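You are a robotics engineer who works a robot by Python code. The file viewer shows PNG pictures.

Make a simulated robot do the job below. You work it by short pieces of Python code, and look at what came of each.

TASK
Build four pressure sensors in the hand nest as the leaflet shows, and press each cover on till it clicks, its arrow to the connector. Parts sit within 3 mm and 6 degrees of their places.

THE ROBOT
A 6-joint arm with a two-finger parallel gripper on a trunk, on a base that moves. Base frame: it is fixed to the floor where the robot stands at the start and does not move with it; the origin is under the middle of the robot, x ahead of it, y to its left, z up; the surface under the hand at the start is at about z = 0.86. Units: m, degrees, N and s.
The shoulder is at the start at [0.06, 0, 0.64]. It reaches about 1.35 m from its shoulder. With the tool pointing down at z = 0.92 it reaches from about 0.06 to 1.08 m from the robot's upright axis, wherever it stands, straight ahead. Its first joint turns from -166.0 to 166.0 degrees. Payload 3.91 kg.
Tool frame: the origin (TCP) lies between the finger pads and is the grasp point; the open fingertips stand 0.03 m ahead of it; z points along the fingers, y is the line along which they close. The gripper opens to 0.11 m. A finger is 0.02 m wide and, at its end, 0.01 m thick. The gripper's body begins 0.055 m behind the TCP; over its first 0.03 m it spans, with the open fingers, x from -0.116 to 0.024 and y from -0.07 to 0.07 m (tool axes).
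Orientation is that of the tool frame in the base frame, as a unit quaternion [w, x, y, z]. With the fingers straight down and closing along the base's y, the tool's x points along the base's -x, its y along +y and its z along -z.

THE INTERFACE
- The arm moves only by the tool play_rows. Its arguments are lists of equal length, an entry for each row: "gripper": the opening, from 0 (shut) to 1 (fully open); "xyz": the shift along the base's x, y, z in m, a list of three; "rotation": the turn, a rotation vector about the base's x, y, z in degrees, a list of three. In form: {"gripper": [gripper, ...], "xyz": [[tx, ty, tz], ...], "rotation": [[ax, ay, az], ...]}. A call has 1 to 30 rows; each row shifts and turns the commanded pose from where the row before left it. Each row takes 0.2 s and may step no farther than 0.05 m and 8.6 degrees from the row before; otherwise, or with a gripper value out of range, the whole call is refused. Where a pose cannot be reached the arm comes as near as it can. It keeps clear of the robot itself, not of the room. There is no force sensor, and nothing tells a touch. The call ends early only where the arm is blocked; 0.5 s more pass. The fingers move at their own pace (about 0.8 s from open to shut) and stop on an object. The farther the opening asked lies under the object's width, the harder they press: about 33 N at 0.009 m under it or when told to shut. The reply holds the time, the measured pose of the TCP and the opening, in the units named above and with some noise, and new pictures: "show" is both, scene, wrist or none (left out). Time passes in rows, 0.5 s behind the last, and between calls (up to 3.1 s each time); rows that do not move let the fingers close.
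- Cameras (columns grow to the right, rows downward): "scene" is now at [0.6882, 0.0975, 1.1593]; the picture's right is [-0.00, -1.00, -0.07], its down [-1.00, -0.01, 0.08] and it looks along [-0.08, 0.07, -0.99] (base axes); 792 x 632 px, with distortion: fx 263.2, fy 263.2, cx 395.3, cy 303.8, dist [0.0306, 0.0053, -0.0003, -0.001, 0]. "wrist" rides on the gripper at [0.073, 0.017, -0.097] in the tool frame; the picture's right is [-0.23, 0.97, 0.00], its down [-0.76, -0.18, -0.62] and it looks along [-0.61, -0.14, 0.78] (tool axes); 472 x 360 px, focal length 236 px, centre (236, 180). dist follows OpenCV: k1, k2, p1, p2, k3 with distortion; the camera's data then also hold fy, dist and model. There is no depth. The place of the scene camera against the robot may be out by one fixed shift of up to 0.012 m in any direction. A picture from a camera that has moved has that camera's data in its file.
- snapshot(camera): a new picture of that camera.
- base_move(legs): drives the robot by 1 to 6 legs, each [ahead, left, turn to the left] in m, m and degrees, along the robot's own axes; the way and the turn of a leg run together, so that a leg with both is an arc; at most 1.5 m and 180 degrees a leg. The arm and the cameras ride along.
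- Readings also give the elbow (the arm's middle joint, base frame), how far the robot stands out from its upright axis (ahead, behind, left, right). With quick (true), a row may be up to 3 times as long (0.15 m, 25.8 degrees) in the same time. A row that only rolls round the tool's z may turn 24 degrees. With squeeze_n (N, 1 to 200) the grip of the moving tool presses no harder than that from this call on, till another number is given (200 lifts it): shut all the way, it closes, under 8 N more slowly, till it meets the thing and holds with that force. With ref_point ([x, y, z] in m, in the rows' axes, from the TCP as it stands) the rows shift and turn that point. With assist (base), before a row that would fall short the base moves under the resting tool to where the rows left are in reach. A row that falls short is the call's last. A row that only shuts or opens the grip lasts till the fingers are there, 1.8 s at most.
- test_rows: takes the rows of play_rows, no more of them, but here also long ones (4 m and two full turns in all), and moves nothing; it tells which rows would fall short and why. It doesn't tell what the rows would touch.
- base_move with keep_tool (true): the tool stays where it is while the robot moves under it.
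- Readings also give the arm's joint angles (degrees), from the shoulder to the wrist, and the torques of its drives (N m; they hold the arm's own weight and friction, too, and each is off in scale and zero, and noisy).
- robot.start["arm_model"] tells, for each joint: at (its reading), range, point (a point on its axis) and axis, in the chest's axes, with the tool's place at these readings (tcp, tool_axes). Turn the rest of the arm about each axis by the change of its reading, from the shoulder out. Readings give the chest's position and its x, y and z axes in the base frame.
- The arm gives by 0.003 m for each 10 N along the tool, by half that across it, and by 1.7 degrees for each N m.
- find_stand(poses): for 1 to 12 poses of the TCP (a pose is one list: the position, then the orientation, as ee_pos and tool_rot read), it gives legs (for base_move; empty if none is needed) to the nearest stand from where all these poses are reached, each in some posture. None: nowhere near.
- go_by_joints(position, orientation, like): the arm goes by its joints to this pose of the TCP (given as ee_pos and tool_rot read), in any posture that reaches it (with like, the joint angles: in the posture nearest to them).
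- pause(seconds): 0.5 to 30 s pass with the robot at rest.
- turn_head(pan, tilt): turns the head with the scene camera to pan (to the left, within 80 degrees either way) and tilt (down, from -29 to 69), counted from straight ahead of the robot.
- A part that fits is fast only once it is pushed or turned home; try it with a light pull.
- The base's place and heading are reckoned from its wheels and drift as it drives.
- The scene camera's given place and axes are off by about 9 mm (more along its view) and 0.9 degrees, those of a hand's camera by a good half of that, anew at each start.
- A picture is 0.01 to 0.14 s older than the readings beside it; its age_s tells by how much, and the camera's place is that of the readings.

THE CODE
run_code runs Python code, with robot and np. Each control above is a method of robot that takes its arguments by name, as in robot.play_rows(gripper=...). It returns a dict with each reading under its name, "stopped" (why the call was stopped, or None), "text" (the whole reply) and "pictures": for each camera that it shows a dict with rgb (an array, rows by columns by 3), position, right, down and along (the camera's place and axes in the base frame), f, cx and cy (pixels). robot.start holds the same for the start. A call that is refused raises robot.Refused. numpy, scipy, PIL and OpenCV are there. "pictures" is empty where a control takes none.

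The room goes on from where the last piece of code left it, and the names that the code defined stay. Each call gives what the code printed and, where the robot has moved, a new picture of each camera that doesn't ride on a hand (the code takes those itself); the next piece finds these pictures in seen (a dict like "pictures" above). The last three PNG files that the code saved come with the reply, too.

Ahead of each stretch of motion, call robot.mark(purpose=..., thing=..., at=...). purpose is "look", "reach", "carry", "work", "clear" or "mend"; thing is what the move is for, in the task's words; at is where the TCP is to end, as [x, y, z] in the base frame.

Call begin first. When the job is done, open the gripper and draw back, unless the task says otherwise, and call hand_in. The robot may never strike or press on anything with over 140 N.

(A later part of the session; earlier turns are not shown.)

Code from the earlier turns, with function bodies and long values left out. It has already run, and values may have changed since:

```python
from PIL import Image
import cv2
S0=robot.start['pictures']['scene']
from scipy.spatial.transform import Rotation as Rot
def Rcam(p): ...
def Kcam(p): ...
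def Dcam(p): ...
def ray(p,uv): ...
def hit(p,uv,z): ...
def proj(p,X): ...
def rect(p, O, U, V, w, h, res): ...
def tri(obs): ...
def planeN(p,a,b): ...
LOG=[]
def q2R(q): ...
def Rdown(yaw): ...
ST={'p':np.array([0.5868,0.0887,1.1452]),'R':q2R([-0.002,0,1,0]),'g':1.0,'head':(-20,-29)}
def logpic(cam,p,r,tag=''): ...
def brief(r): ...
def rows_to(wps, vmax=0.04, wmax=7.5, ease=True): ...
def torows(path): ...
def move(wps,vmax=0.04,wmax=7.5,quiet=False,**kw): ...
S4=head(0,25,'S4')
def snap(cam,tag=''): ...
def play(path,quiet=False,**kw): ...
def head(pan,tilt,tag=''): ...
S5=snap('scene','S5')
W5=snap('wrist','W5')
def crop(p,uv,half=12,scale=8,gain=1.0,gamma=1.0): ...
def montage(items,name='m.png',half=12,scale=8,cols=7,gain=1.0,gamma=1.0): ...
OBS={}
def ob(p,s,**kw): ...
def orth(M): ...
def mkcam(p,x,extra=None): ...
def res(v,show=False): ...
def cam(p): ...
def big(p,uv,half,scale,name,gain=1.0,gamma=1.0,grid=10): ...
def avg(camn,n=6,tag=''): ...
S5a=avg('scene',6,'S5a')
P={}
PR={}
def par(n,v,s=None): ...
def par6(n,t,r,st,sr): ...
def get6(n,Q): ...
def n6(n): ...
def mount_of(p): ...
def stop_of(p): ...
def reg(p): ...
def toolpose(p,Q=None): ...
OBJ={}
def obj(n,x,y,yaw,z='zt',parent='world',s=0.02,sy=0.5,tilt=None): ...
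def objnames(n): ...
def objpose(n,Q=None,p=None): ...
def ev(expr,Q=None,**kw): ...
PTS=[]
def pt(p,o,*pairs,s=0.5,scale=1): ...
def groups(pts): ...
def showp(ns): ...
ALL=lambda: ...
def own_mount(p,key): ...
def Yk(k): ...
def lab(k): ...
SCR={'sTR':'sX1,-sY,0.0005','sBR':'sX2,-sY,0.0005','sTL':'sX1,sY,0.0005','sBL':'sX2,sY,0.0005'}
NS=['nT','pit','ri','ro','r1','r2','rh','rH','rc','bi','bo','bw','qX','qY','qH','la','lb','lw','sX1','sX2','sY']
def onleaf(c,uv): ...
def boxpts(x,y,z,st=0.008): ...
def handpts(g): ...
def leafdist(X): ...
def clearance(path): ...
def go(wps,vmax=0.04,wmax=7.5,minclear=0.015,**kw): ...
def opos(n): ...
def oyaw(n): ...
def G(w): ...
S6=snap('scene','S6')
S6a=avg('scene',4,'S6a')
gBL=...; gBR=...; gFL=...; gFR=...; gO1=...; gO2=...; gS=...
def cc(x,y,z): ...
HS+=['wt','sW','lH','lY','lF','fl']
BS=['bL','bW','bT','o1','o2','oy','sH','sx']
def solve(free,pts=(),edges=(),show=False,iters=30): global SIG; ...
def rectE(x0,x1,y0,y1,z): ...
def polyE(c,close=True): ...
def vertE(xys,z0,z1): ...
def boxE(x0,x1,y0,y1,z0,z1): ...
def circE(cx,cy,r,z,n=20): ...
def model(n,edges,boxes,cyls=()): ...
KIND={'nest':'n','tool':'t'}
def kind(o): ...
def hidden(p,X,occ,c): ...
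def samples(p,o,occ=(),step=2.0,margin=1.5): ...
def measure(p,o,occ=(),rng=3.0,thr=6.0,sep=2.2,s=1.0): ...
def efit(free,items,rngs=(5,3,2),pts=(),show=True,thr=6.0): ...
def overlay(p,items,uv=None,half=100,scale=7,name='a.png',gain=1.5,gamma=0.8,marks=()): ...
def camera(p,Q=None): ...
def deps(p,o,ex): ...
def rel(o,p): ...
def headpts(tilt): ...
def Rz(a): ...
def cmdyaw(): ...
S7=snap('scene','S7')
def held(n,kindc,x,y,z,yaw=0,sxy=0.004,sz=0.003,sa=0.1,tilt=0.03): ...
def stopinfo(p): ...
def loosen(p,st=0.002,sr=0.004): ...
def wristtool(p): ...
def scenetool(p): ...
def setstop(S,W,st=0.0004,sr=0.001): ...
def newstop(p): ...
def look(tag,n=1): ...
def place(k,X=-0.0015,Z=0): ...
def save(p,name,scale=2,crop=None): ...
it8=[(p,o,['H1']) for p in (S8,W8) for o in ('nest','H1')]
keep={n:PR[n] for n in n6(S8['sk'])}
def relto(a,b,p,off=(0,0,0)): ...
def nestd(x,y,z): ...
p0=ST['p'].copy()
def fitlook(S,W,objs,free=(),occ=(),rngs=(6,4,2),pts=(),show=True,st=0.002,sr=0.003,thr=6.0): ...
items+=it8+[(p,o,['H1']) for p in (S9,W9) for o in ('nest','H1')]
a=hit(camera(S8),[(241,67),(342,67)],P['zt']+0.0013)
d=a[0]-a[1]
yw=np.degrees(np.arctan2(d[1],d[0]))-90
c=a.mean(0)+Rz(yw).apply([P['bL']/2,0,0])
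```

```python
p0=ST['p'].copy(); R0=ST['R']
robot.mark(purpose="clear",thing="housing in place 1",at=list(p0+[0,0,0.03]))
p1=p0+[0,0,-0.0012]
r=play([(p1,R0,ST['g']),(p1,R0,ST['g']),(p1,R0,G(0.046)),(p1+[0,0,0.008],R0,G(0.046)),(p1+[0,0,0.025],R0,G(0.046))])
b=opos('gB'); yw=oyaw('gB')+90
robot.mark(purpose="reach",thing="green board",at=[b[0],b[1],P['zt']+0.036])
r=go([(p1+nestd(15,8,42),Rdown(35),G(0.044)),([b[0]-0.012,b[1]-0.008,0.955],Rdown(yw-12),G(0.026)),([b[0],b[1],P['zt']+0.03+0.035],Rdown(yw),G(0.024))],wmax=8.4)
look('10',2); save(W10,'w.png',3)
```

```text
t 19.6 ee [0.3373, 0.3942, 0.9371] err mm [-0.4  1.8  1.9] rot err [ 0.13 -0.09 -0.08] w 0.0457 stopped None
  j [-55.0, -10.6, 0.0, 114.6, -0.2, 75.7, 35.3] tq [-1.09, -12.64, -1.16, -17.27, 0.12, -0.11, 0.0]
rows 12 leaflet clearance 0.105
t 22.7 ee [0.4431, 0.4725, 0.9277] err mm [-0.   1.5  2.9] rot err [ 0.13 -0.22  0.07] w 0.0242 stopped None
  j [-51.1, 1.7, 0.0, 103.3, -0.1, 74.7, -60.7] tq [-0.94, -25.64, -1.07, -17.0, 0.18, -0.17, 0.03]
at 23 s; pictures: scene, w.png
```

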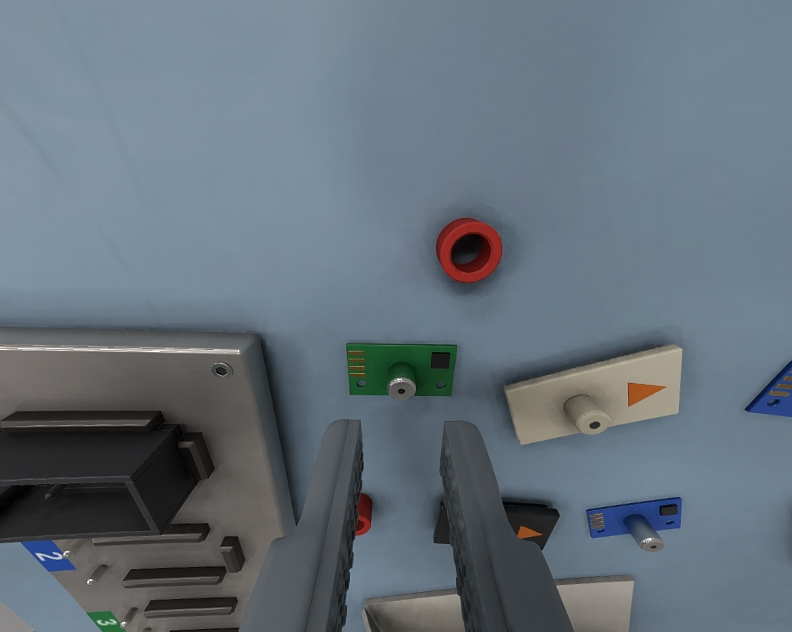

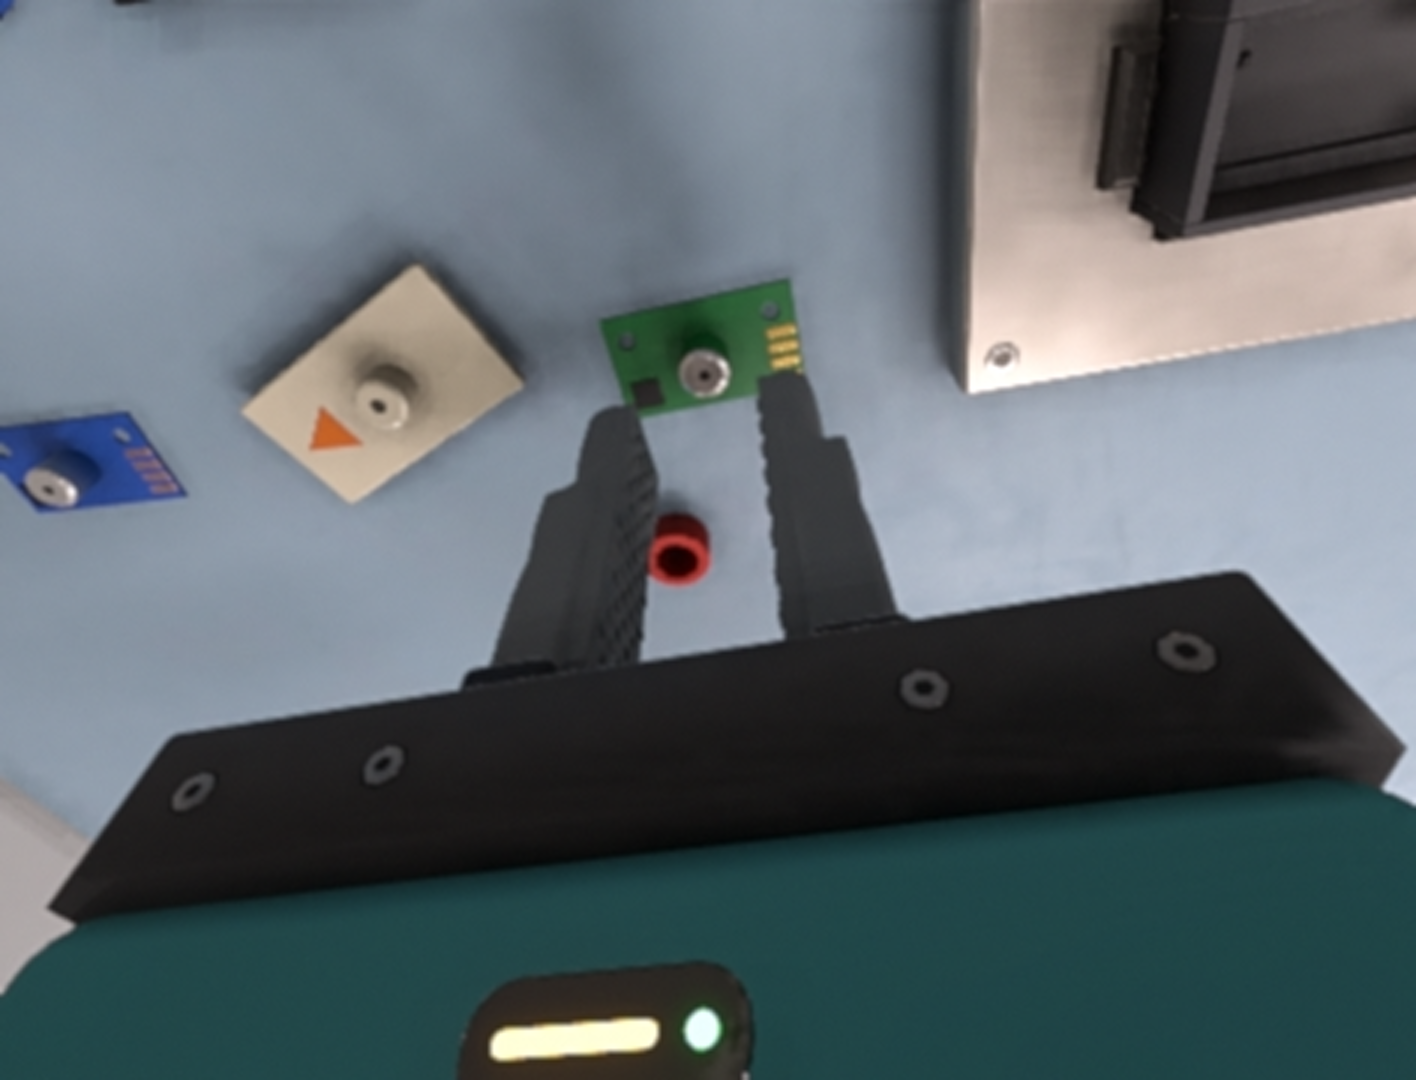

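```python
KIND['h1']='h'; obj('h1',-0.0015,1.5*P['pit'],0,z=(0,0.002),parent='nest',s=0.002,sy=0.03)
E10=fitlook(S10,W10,['nest','gB','h1'],['gB','h1'],['h1'],st=0.001,sr=0.002)
showp(objnames('h1')+objnames('gB')); print(rel('gB',S10))
big(S10,(595,395),100,7,'a.png',gain=1.2,gamma=0.9)
big(S10,(440,305),110,6,'b.png',gain=1.3,gamma=0.9)
big(W10,(150,150),100,7,'c.png',gain=1.1,gamma=0.9)
```

```text
S10 nest edges 363 rms 0.28 med 0.14
   S10 gB edges 118 rms 0.31 med 0.13
   S10 h1 edges 510 rms 0.62 med 0.51
   W10 nest edges 30 rms 0.59 med 0.58
   W10 gB edges 84 rms 0.68 med 0.43
   W10 h1 edges 177 rms 0.75 med 0.48
true-read mm [-0.59 -0.09 -0.7 ] true-cmd mm [-0.6   1.38  2.16] rot-cmd [-0.02 -0.29  0.1 ]
h1.x=-1.58±0.13; h1.y=120.14±0.13; h1.a=-0.23±0.11; h1.z=0.68±0.09; gB.x=443.54±0.15; gB.y=471.46±0.15; gB.a=21.39±0.26
(array([ -1.12,  -0.28, -67.17]), array([  0.31,   0.11, -90.5 ]))
at 23 s; pictures: a.png, b.png, c.png
```

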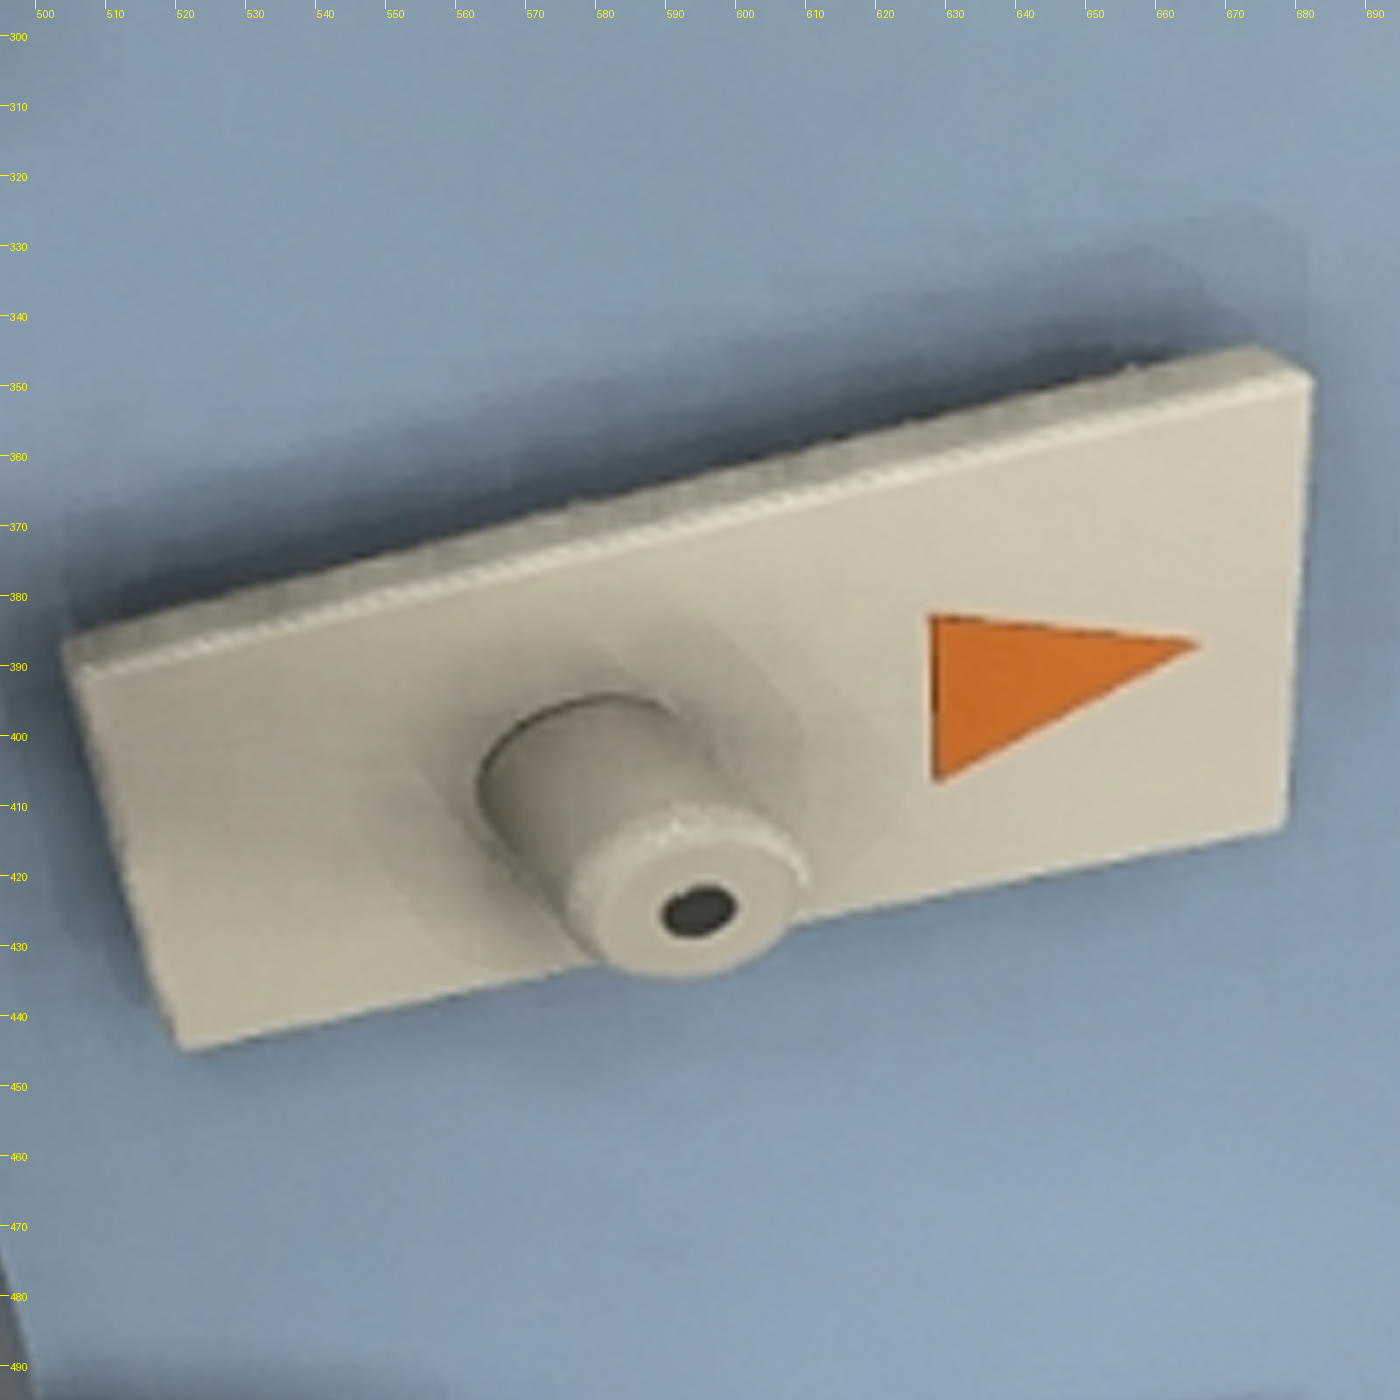

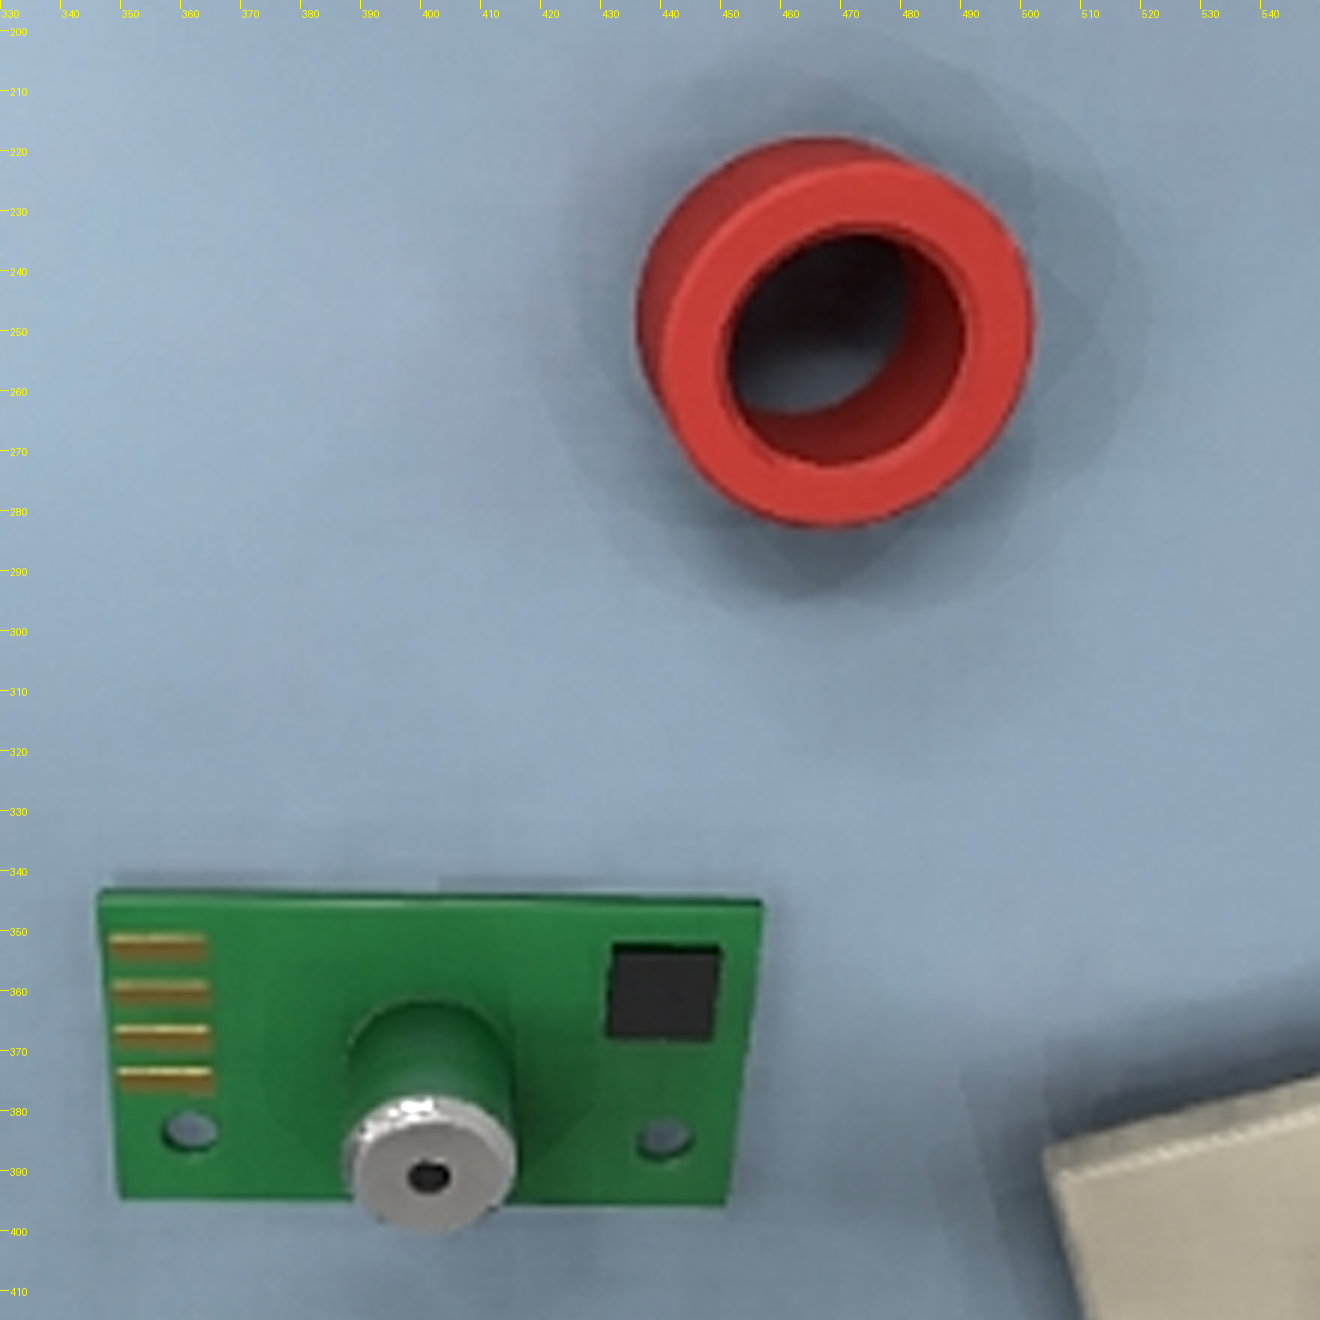

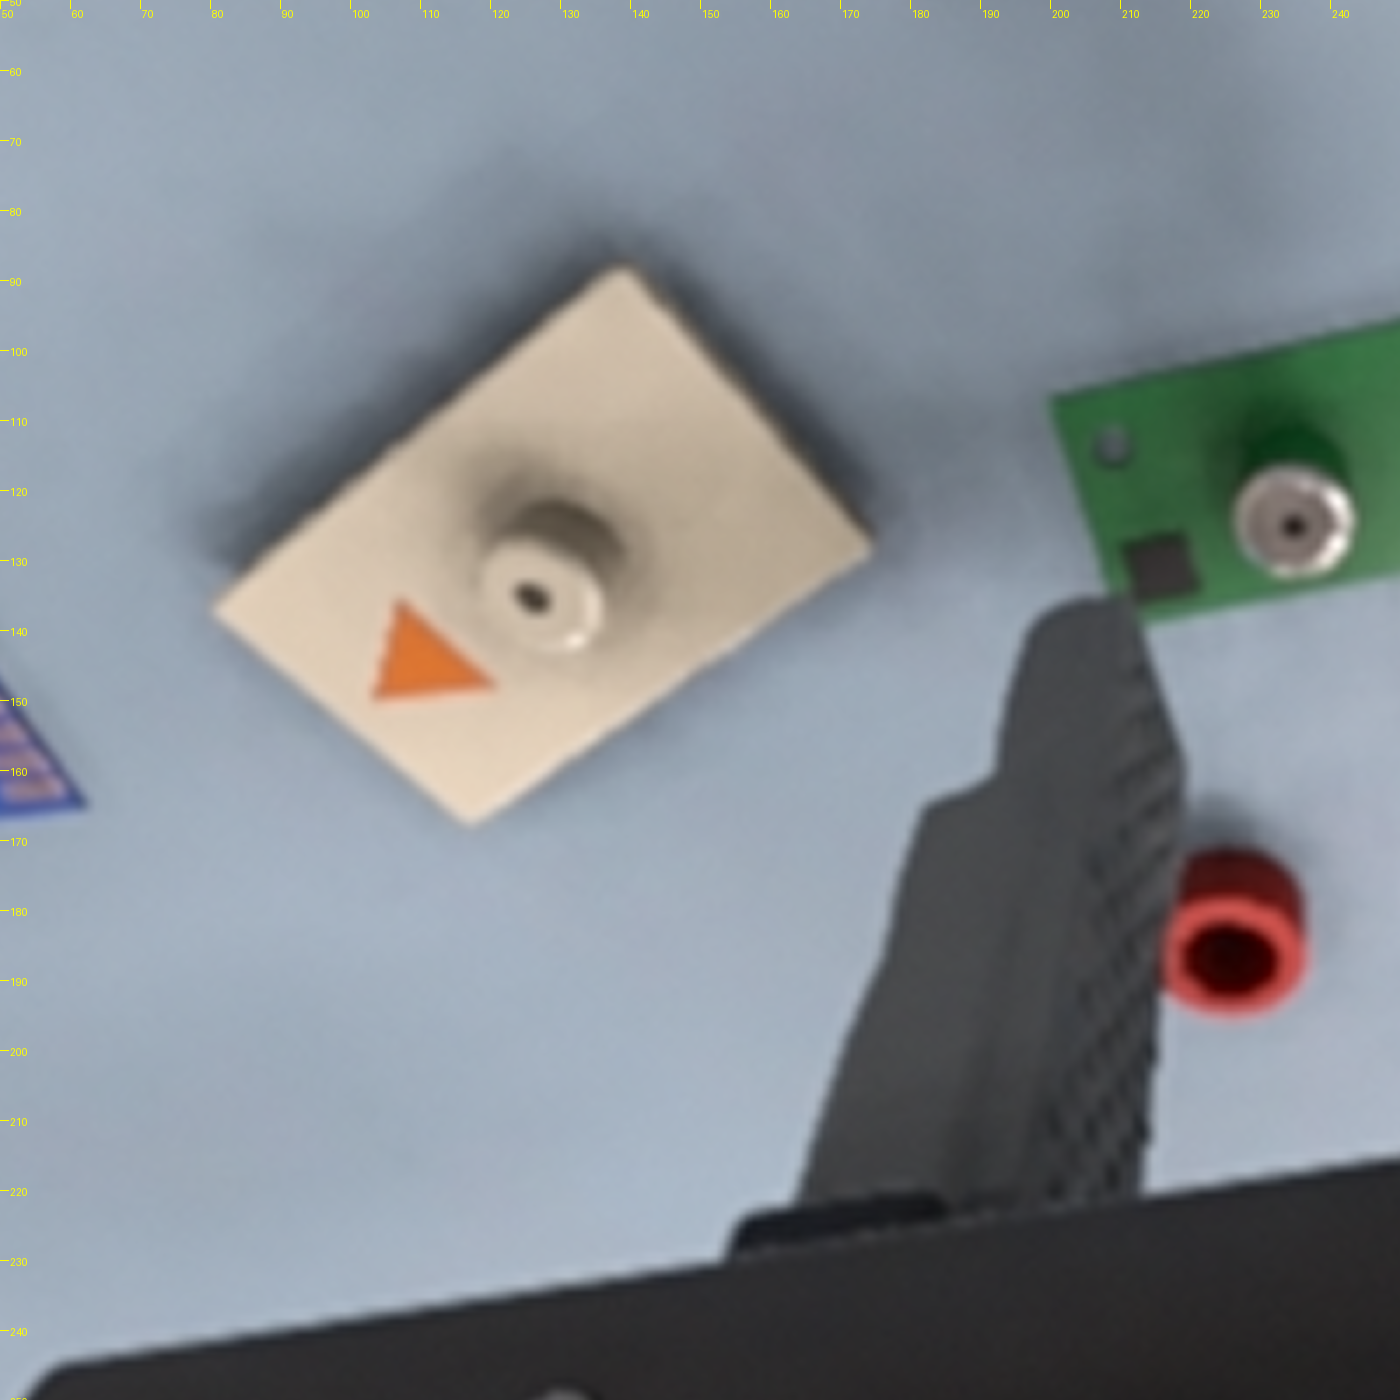

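```python
for n,val in dict(vL=.0665,vW=.0356,vT=.003,vD=.004,vp=.0056,vH=.014,vR=.006,a0=-.028,a1=-.014,aw=.006,vd=.0018,eR=.009,eI=.006,eH=.012).items(): par(n,val,0.005)
model('k',boxE('-vL/2','vL/2','-vW/2','vW/2',0,'vT')+polyE(['a0,0,vT+0.0002','a1,aw,vT+0.0002','a1,-aw,vT+0.0002'])+circE('vp',0,'vd','vH',8),['-vL/2,vL/2,-vW/2,vW/2,0,vT'],['vp,0,vR,0,vH'])
model('r',circE(0,0,'eR','eH',24)+circE(0,0,'eI','eH',20)+circE(0,0,'eR',0,24),[],['0,0,eR,0,eH'])
KIND['bA']='g'; KIND['bB']='g'
def yaw_of(a,b): return np.degrees(np.arctan2(b[1]-a[1],b[0]-a[0]))
c=camera(S10); z=P['zt']
a=hit(c,[(666.7,387.3),(514,418),(600,398)],z+0.007); obj('kB',a[2][0],a[2][1],yaw_of(a[0],a[1]),z='zt+vD')
a=hit(c,[(470.3,252.3)],z+0.012); obj('rA',a[0][0],a[0][1],0)
a=hit(c,[(588.5,523.5),(681,513)],z+0.001); obj('bA',*a.mean(0)[:2],yaw_of(a[0],a[1]))
cp=np.array([P['cp_x'],P['cp_y']]); ca=np.array([P['ca_x'],P['ca_y']]); m=cp+(ca-cp)/np.linalg.norm(ca-cp)*0.0056; obj('kA',m[0],m[1],yaw_of(ca,cp),z='zt+vD')
def kc(x,y,z): return f"{'vL/2' if x=='B' else '-vL/2'},{'vW/2' if y=='+' else '-vW/2'},{'vT' if z=='t' else 0}"
kT,kP='a0,0,vT+0.0002','vp,0,vH'
n0=len(PTS)
pt(S10,'kB',kc(*'B-t'),(506.4,392.1),kc(*'B+t'),(521.1,445.3),kc(*'F-t'),(682.9,349),kc(*'F+t'),(678.9,413.3),kc(*'B-0'),(503.9,386.4),kc(*'F-0'),(674.3,343.9),kT,(666.7,387.3),'a1,-aw,vT+0.0002',(627.7,382.4),'a1,aw,vT+0.0002',(628.4,407.1),kP,(594.9,425.3))
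pt(W10,'kB',kT,(103.1,150),'a1,aw,vT+0.0002',(107.1,135.3),'a1,-aw,vT+0.0002',(121.4,148),kc(*'B+t'),(138.6,87.4),kc(*'B-t'),(175.3,128.3),kc(*'F+t'),(79.7,136.9),kc(*'F-t'),(117.1,168.3),kP,(126.1,135.4),s=0.7)
for (i,k),uv in OBS.items():
    if k in('cp','ca') and LOG[i]['tag'] in('S0','S4','S5','W5'): pt(LOG[i],'kA',kP if k=='cp' else kT,uv)
pt(S10,'rA','0,0,eH',(470.3,252.3),s=1); pt(W10,'rA','0,0,eH',(226,186.7),s=1)
pt(S10,'gB',gS,(401.5,391),gO1,(440.6,384.7),gO2,(361.7,383.4)); pt(W10,'gB',gS,(234.9,125),gO1,(209,113.7),s=0.7)
pt(S10,'bA',gS,(652,544),gBL,(681,498),gFL,(587,509),gFR,(590,538),gBR,(681,528),s=1.5)
pt(S10,'nest',SCR['sTL'],(222,369.5),s=0.8); pt(W10,'nest',SCR['sTL'],(1002/3,357/3),s=0.8)
KS=['vL','vW','vT','vD','vp','vH','a0','a1','aw','vd']; RS=['eR','eI','eH']
solve(KS+RS+sum([objnames(o) for o in('kA','kB','rA','bA')],[]),PTS[n0:],show=True)
efit(RS+objnames('rA'),[(S10,'rA'),(W10,'rA'),(S4,'rA')],rngs=(5,3))
items+=[(p,o,['h1']) for p in (S10,W10) for o in ('nest','gB','h1','kB','rA')]+[(S10,'bA'),(S10,'tool'),(S6a,'tool'),(S5a,'tool'),(S4,'tool'),(S4,'kA'),(S0,'kA'),(W5,'kA'),(S4,'rA')]
EDG=efit(ALL(),items,rngs=(2,1.5),pts=PTS,show=False)
solve(['nest.x'],[],[e for e in EDG if e[0]['tag'] in('S10','W10') or e[1]=='tool'],show=True)
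print(solve(ALL(),PTS,EDG))
showp(['zt','fw','fz','fy','wx','wy']+HS); showp(BS+['oR']); showp(KS+RS)
for o in ('nest','h1','gB','kA','kB','rA','bA'): showp(objnames(o))
print(rel('gB',S10)); stopinfo(S10)
overlay(S10,[('h1',['nest']),('nest',['h1']),'gB','rA','kB','bA'],uv=(350,420),half=350,scale=2.2,gain=1.4)
```

```text
S10 kB [[0.2, -0.0], [-0.3, 0.5], [0.2, -0.0], [-0.1, 0.3], [-0.3, 0.1], [-0.1, 0.1], [-0.3, -0.7], [-0.1, 0.0], [0.0, -0.3], [0.1, -0.1]]
W10 kB [[-0.2, 0.4], [-0.4, -0.2], [0.1, 0.5], [-0.5, 1.1], [-1.1, 0.4], [-0.1, 0.1], [-0.3, -0.2], [-0.2, 0.3]]
S0 kA [[0.0, 0.0], [0.9, 0.5]]
S4 kA [[-0.2, -0.3], [-0.2, -0.4]]
S5 kA [[-0.2, -0.2]]
W5 kA [[-0.1, 0.6], [-0.1, -0.5]]
S10 rA [[-0.1, 0.0]]
W10 rA [[-0.4, 0.2]]
S10 gB [[0.2, 0.3], [0.1, 0.6], [0.2, 0.8]]
W10 gB [[-0.5, 0.5], [-0.3, 0.8]]
S10 bA [[0.7, 1.4], [0.1, -0.1], [0.1, 1.1], [0.4, -1.6], [-2.3, -1.5]]
S10 nest [[-0.4, 1.4]]
W10 nest [[0.0, 0.2]]
   S10 rA edges 144 rms 0.36 med 0.15
   W10 rA edges 40 rms 0.44 med 0.36
   S4 rA edges 38 rms 0.47 med 0.31
   S10 nest edges 363 rms 0.30 med 0.17
   S10 gB edges 118 rms 0.26 med 0.10
   S10 h1 edges 509 rms 0.58 med 0.44
   S10 kB edges 339 rms 0.44 med 0.16
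   S10 rA edges 144 rms 0.34 med 0.18
   W10 nest edges 29 rms 0.29 med 0.24
   W10 gB edges 82 rms 0.59 med 0.38
   W10 h1 edges 169 rms 0.44 med 0.16
   W10 kB edges 166 rms 0.27 med 0.12
   W10 rA edges 40 rms 0.43 med 0.36
   S10 bA edges 171 rms 0.48 med 0.37
   S10 tool edges 243 rms 0.54 med 0.30
   S6a tool edges 195 rms 0.58 med 0.34
   S5a tool edges 159 rms 0.40 med 0.14
   S4 tool edges 270 rms 0.22 med 0.15
1457.0
zt=859.86±0.53; fw=9.76±0.02; fz=30.05±0.49; fy=0.82±0.03; wx=-0.34±0.04; wy=3.76±0.03; hL=66.57±0.06; hW=35.70±0.04; hH=21.05±0.03; tL=12.65±0.06; tW=21.03±0.12; tH=7.11±0.04; p1=23.78±0.17; p2=-12.58±0.19; py=-7.21±0.12; pH=11.52±0.24; wt=2.74±0.01; sW=14.98±0.06; lH=7.12±0.30; lY=11.12±0.23; lF=-18.87±0.27; fl=3.62±0.30
bL=47.72±0.08; bW=27.90±0.06; bT=1.23±0.04; o1=18.47±0.09; o2=-17.96±0.10; oy=-7.32±0.06; sH=13.26±0.08; sx=0.03±0.09; oR=2.22±0.05
vL=66.40±0.14; vW=35.99±0.09; vT=2.83±0.08; vD=4.47±0.15; vp=5.60±0.15; vH=13.37±0.14; a0=-27.92±0.19; a1=-14.05±0.10; aw=7.02±0.17; vd=1.98±0.14; eR=9.94±0.05; eI=6.42±0.06; eH=11.00±0.25
nest.x=380.81±0.20; nest.y=280.79±0.18; nest.a=20.16±0.04
h1.x=-1.52±0.16; h1.y=120.16±0.15; h1.a=-0.12±0.11; h1.z=0.74±0.10
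gB.x=443.50±0.24; gB.y=471.73±0.26; gB.a=21.44±0.24
kA.x=648.07±0.31; kA.y=-194.65±0.39; kA.a=29.69±0.19
kB.x=524.15±0.28; kB.y=493.72±0.27; kB.a=-137.36±0.10
rA.x=442.62±0.28; rA.y=532.16±0.27; rA.a=0.30±2.81
bA.x=610.82±0.41; bA.y=426.24±0.34; bA.a=42.08±0.37
(array([ -1.08,  -0.15, -67.03]), array([  0.18,   0.11, -90.47]))
true-read mm [-0.36  0.15 -0.81] true-cmd mm [-0.37  1.62  2.05] rot-cmd [ 0.02 -0.18  0.12]
at 23 s; pictures: a.png
```

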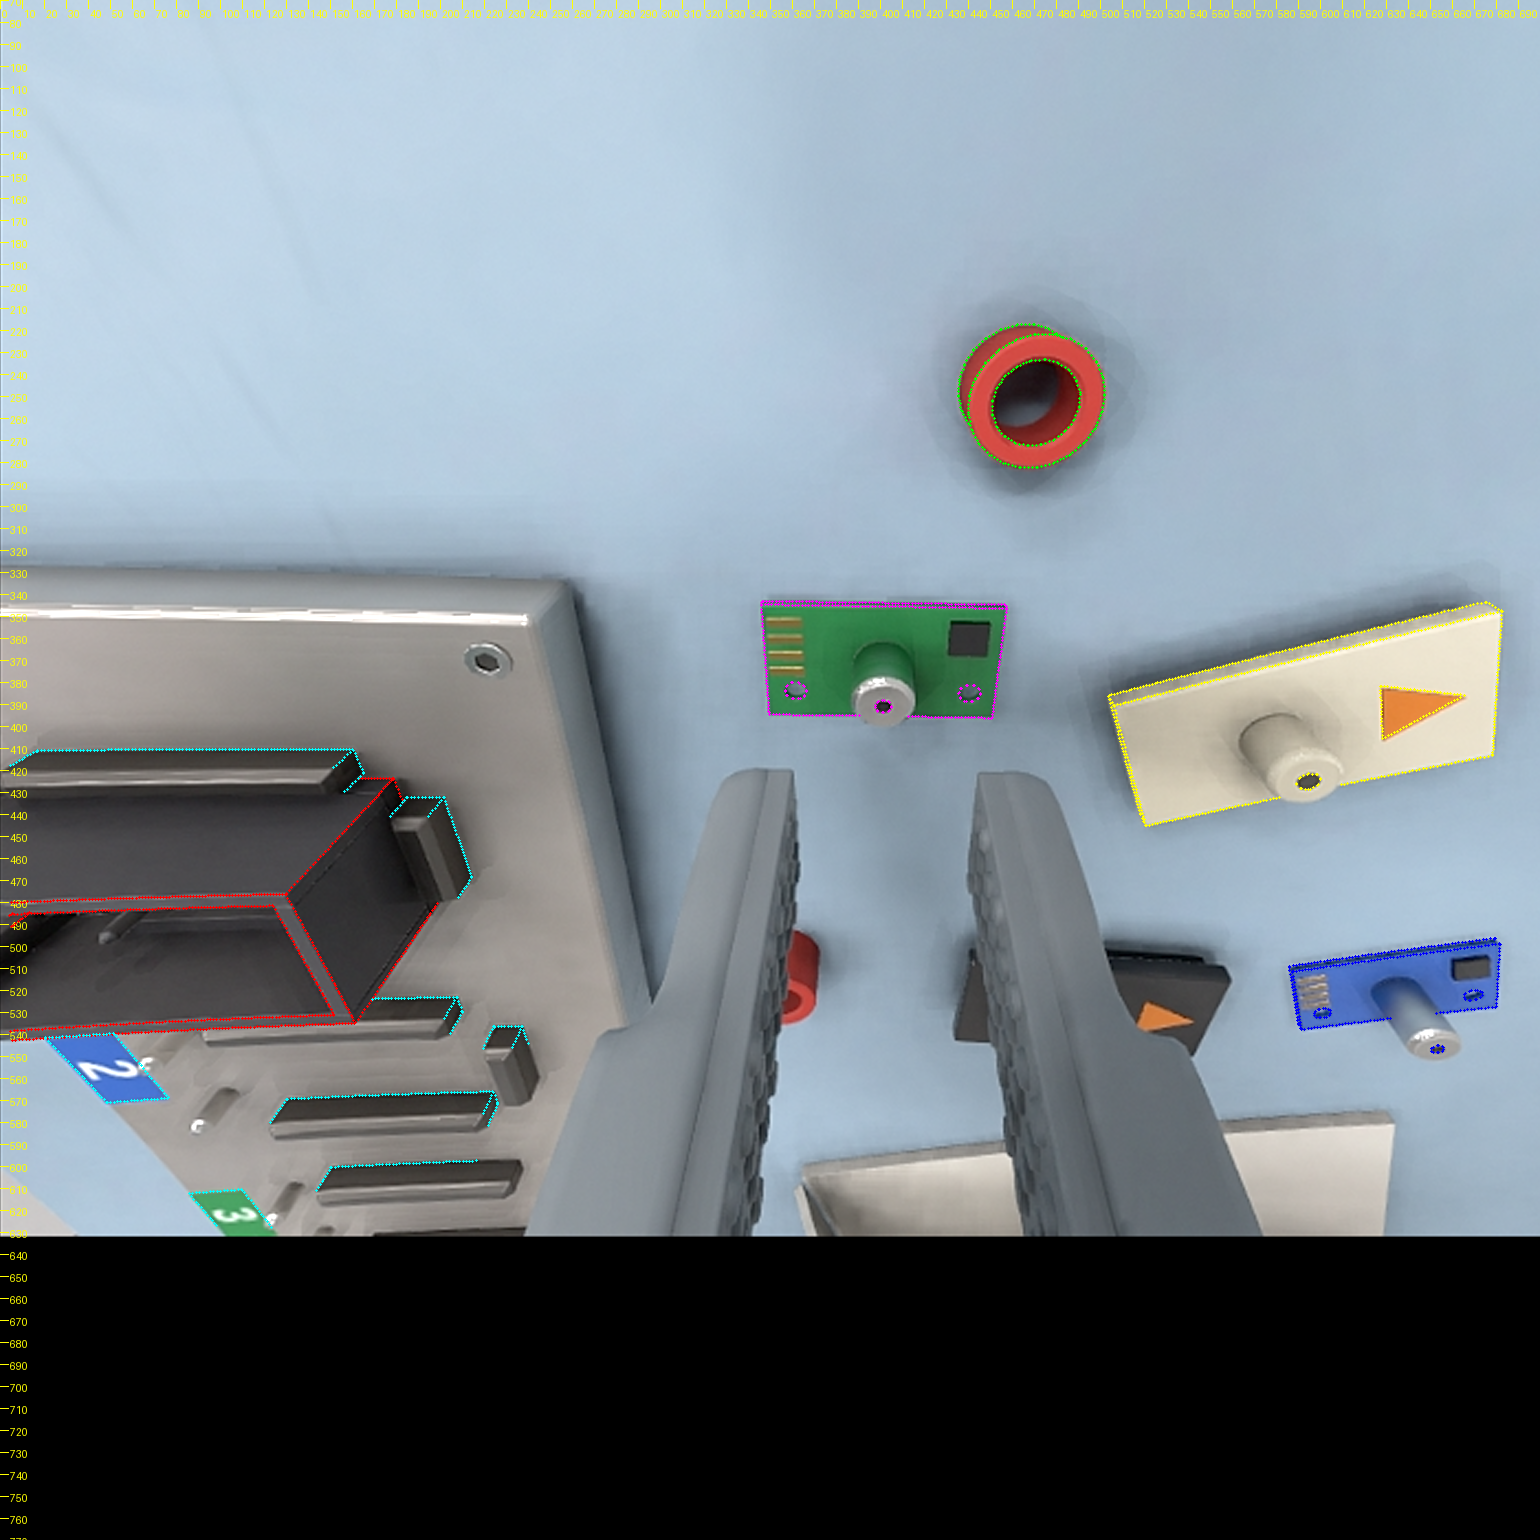

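```python
def toold(x,y,z): return Rz(cmdyaw()).apply(np.array([x,y,z])/1000)
p0=ST['p'].copy(); yw=cmdyaw()-0.4; tgt=p0+toold(-1.1,-0.15,-32)
robot.mark(purpose="reach",thing="green board",at=list(tgt))
path=rows_to([(tgt,Rdown(yw),G(0.020))],vmax=0.016)+[(tgt,Rdown(yw),G(0.020)),(tgt,Rdown(yw),G(0.003))]
r=play(path)
look('11')
held('G1','g',0,0,-0.0355,yaw=-90)
fitlook(S11,W11,['nest','h1','kB','rA','G1'],['G1'],['h1','G1'])
showp(objnames('G1'))
overlay(S11,['G1'],half=100,scale=7,gain=1.4)
overlay(W11,['G1'],half=60,scale=10,gain=1.4,name='b.png')
```

```text
t 24.6 ee [0.4428, 0.4706, 0.8944] err mm [-0.9  0.5  1.6] rot err [ 0.29  0.22 -0.04] w 0.0105 stopped None
  j [-50.8, 2.3, 0.0, 106.1, 0.2, 71.3, -60.6] tq [-1.21, -25.97, -1.06, -16.27, 0.32, -0.08, -0.05]
   S11 nest edges 137 rms 0.36 med 0.15
   S11 h1 edges 136 rms 0.55 med 0.21
   S11 kB edges 467 rms 0.81 med 0.42
   S11 rA edges 243 rms 0.41 med 0.20
   S11 G1 edges 218 rms 0.46 med 0.42
   W11 nest edges 38 rms 0.38 med 0.29
   W11 h1 edges 143 rms 0.44 med 0.22
   W11 kB edges 243 rms 0.67 med 0.22
   W11 rA edges 1 rms 0.35 med 0.35
   W11 G1 edges 53 rms 0.55 med 0.38
true-read mm [ 1.34  0.7  -0.38] true-cmd mm [0.48 1.24 1.18] rot-cmd [ 0.2   0.08 -0.05]
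G1.x=0.54±0.19; G1.y=-0.02±0.05; G1.a=-89.93±0.29; G1.z=-34.21±0.11; G1.rx=-0.95±0.74; G1.ry=-0.18±0.31
at 25 s; pictures: scene, a.png, b.png
```

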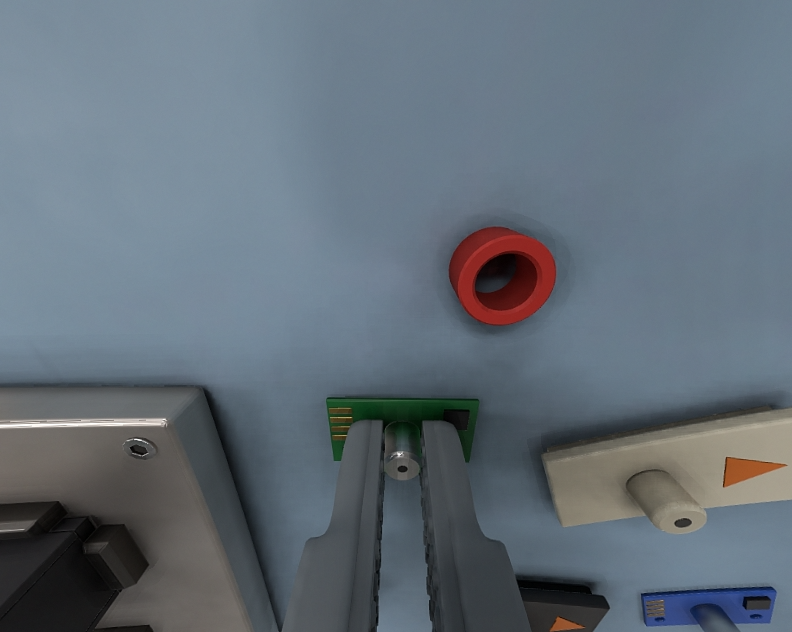

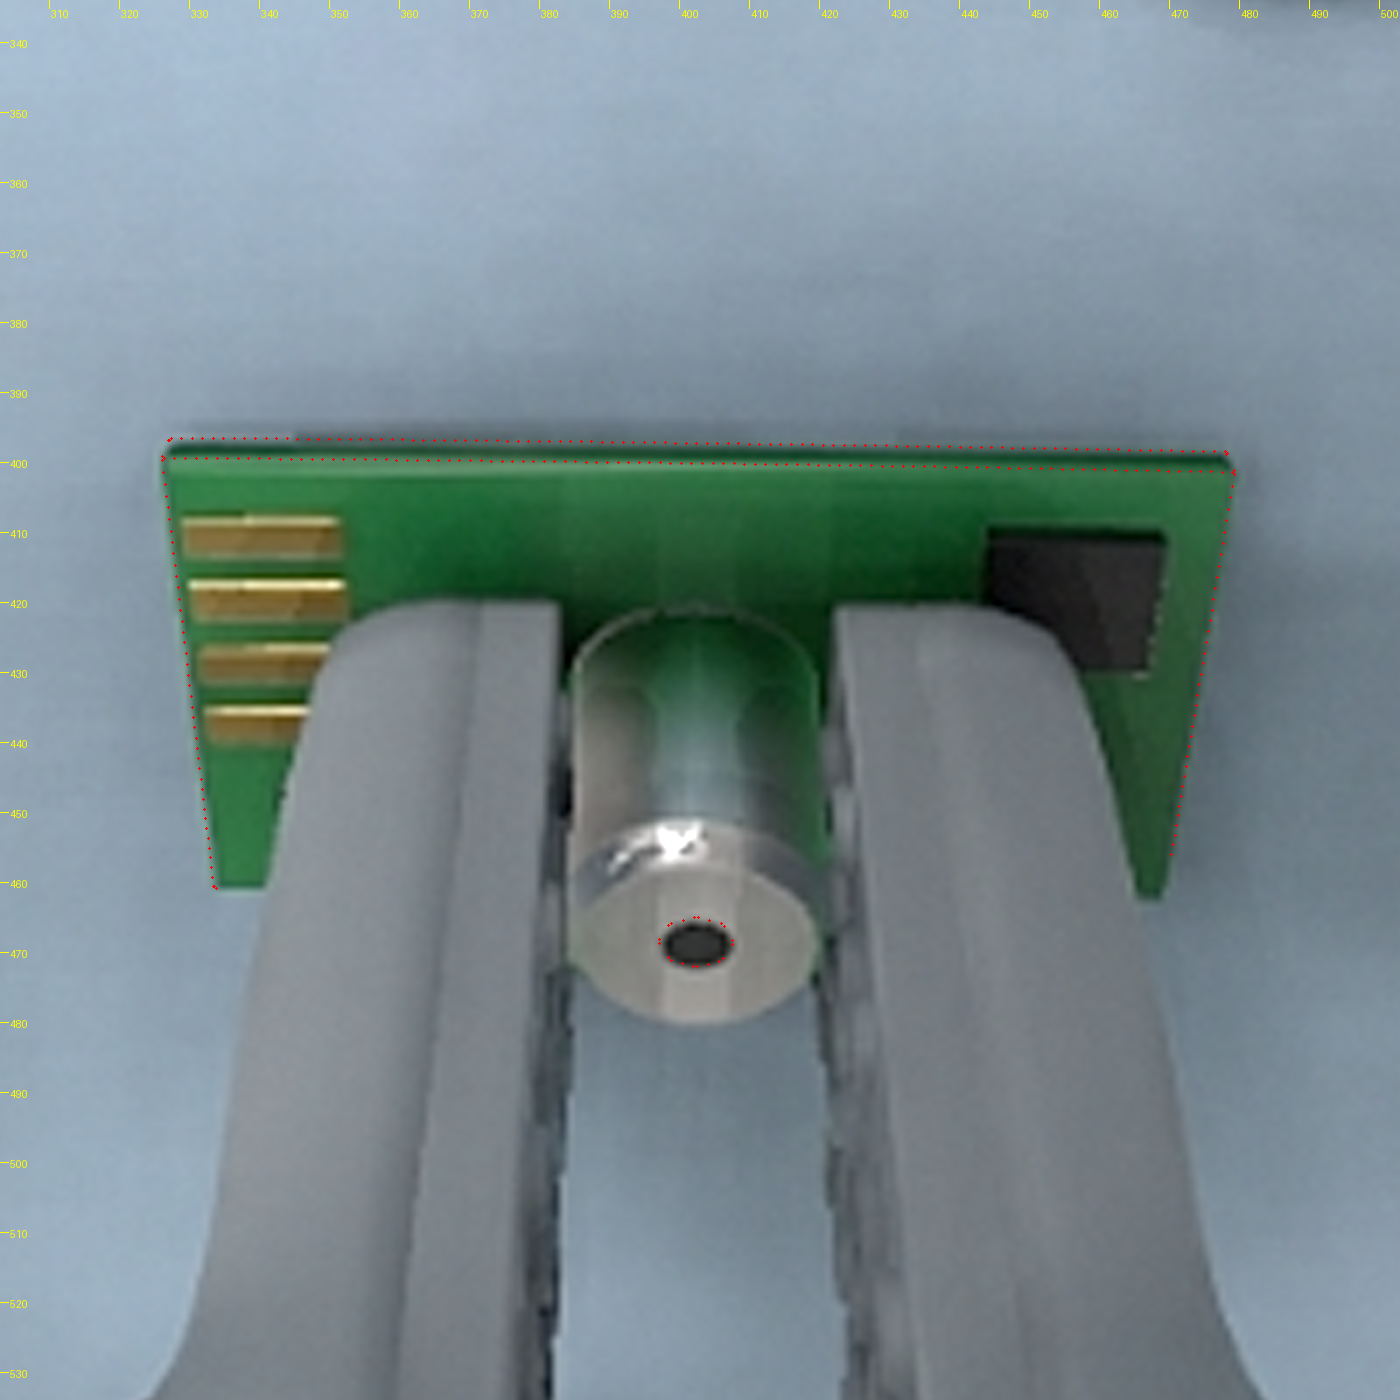

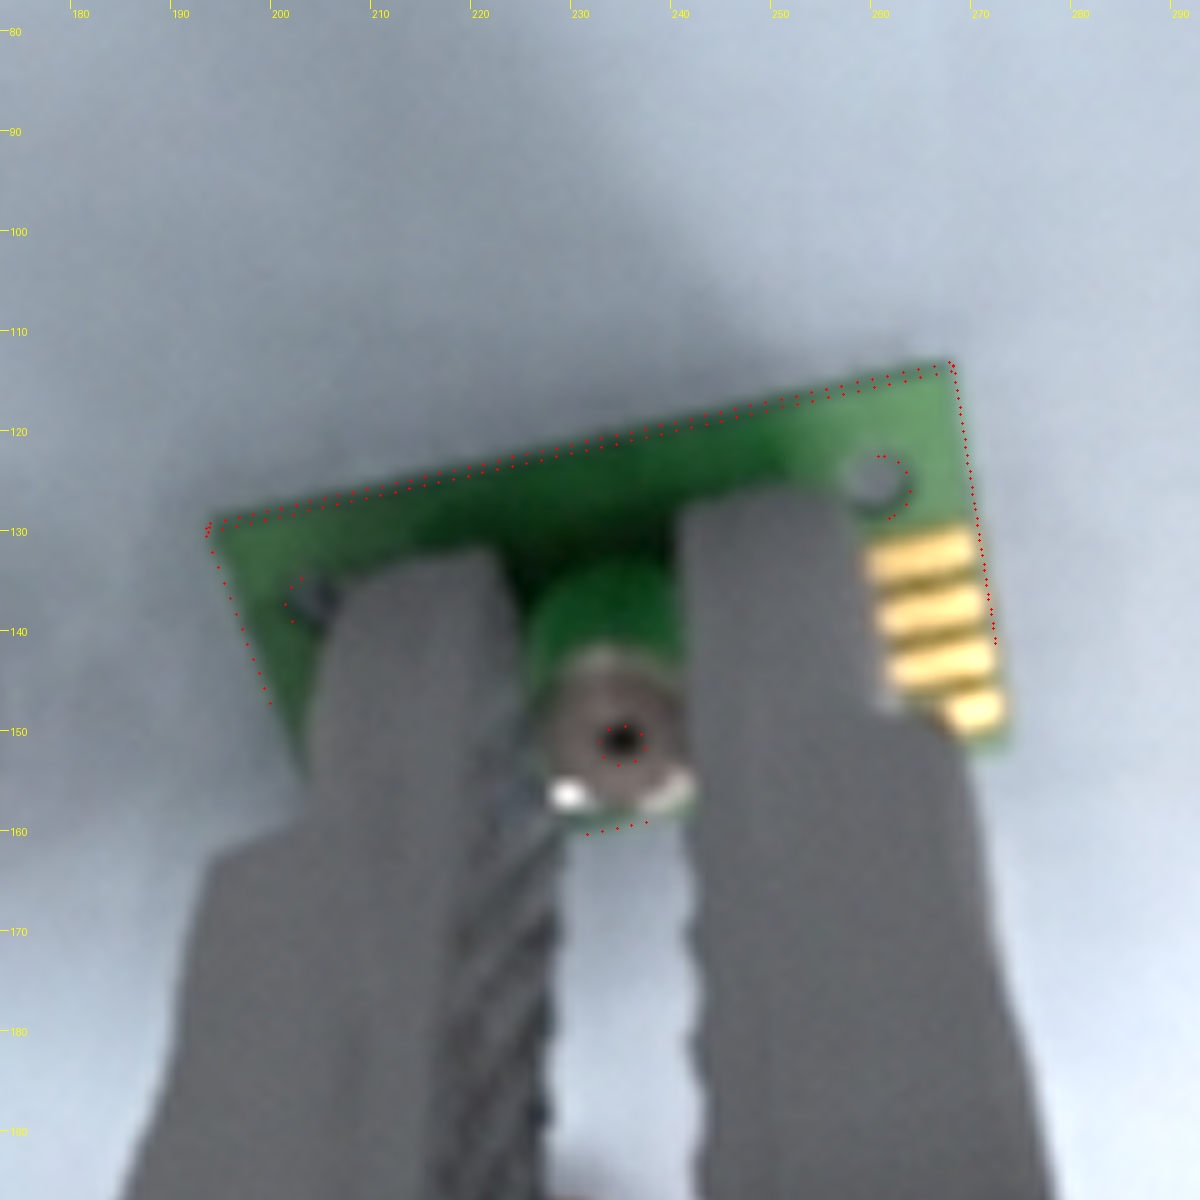

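```python
PR['G1.rx']=(0,0.005); PR['G1.ry']=(0,0.005)
fitlook(S11,W11,['nest','h1','kB','rA','G1'],['G1'],['h1','G1'],rngs=(2,),show=False); showp(objnames('G1'))
def tool_for(H,dest,off,dyaw=0):
    # upright tool pose that puts held thing H at offset off (m) in the frame of dest
    t,R=objpose(dest); X=t+R@np.array(off); yaw=np.degrees(np.arctan2(R[1,0],R[0,0]))+dyaw-oyaw(H)
    return X-Rz(yaw).apply([P[H+'.x'],P[H+'.y'],P[H+'.z']]),yaw
BO=np.array([0.00535,0.0001,0.0071])
BIAS=np.array([0,0.0006,0.0012])   # usual true minus commanded
fin,yw=tool_for('G1','h1',BO); hov=fin+[0,0,0.0175]-BIAS; print(fin,yw)
p0=ST['p'].copy(); d=hov-p0; d[2]=0; d/=np.linalg.norm(d)
robot.mark(purpose="carry",thing="green board into housing 1",at=list(fin))
r=go([(p0+[0,0,0.022],ST['R'],ST['g'],0.022),([*(p0+0.03*d)[:2],0.945],ST['R'],ST['g']),([*(hov-0.015*d)[:2],0.945],Rdown(yw),ST['g']),(hov,Rdown(yw),ST['g'],0.015)],vmax=0.035)
look('12',2)
fitlook(S12,W12,['nest','h1','G1'],['G1','h1'],['h1','G1'])
showp(objnames('G1')+objnames('h1')); print(relto('G1','h1',S12,BO))
overlay(S12,[('G1',['h1']),('h1',['G1','nest']),('nest',['h1','G1'])],uv=(400,430),half=170,scale=4.5,gain=1.6)
overlay(W12,[('G1',['h1']),('h1',['G1','nest']),('nest',['h1','G1'])],uv=(240,130),half=90,scale=8,gain=1.6,name='b.png')
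```

```text
true-read mm [ 1.34  0.7  -0.38] true-cmd mm [0.48 1.24 1.18] rot-cmd [ 0.2   0.08 -0.05]
G1.x=0.71±0.13; G1.y=-0.03±0.05; G1.a=-89.97±0.23; G1.z=-34.24±0.10; G1.rx=-0.12±0.27; G1.ry=-0.08±0.21
[0.34317672 0.3943152  0.9154193 ] 110.01325523864422
rows 7 leaflet clearance 0.104
t 26.4 ee [0.3428, 0.3937, 0.9334] err mm [-0.4 -0.   1.7] rot err [ 0.25 -0.04  0.26] w 0.0105 stopped None
  j [-54.3, -10.2, 0.0, 114.6, 0.2, 75.2, -56.0] tq [-0.65, -12.89, -1.04, -16.97, 0.35, -0.09, -0.07]
   S12 nest edges 300 rms 0.27 med 0.18
   S12 h1 edges 424 rms 0.52 med 0.28
   S12 G1 edges 203 rms 0.59 med 0.23
   W12 nest edges 161 rms 0.19 med 0.12
   W12 h1 edges 181 rms 0.86 med 0.36
   W12 G1 edges 52 rms 0.59 med 0.56
true-read mm [ 0.73 -0.14 -0.69] true-cmd mm [ 0.36 -0.16  0.99] rot-cmd [0.14 0.01 0.25]
G1.x=0.75±0.13; G1.y=-0.02±0.05; G1.a=-89.93±0.23; G1.z=-34.00±0.11; G1.rx=0.04±0.27; G1.ry=-0.16±0.21; h1.x=-1.51±0.09; h1.y=120.22±0.08; h1.a=-0.42±0.10; h1.z=0.55±0.10
(array([ 0.08, -0.75, 17.71]), array([ 0.18, -0.2 ,  0.6 ]))
at 26 s; pictures: scene, a.png, b.png
```

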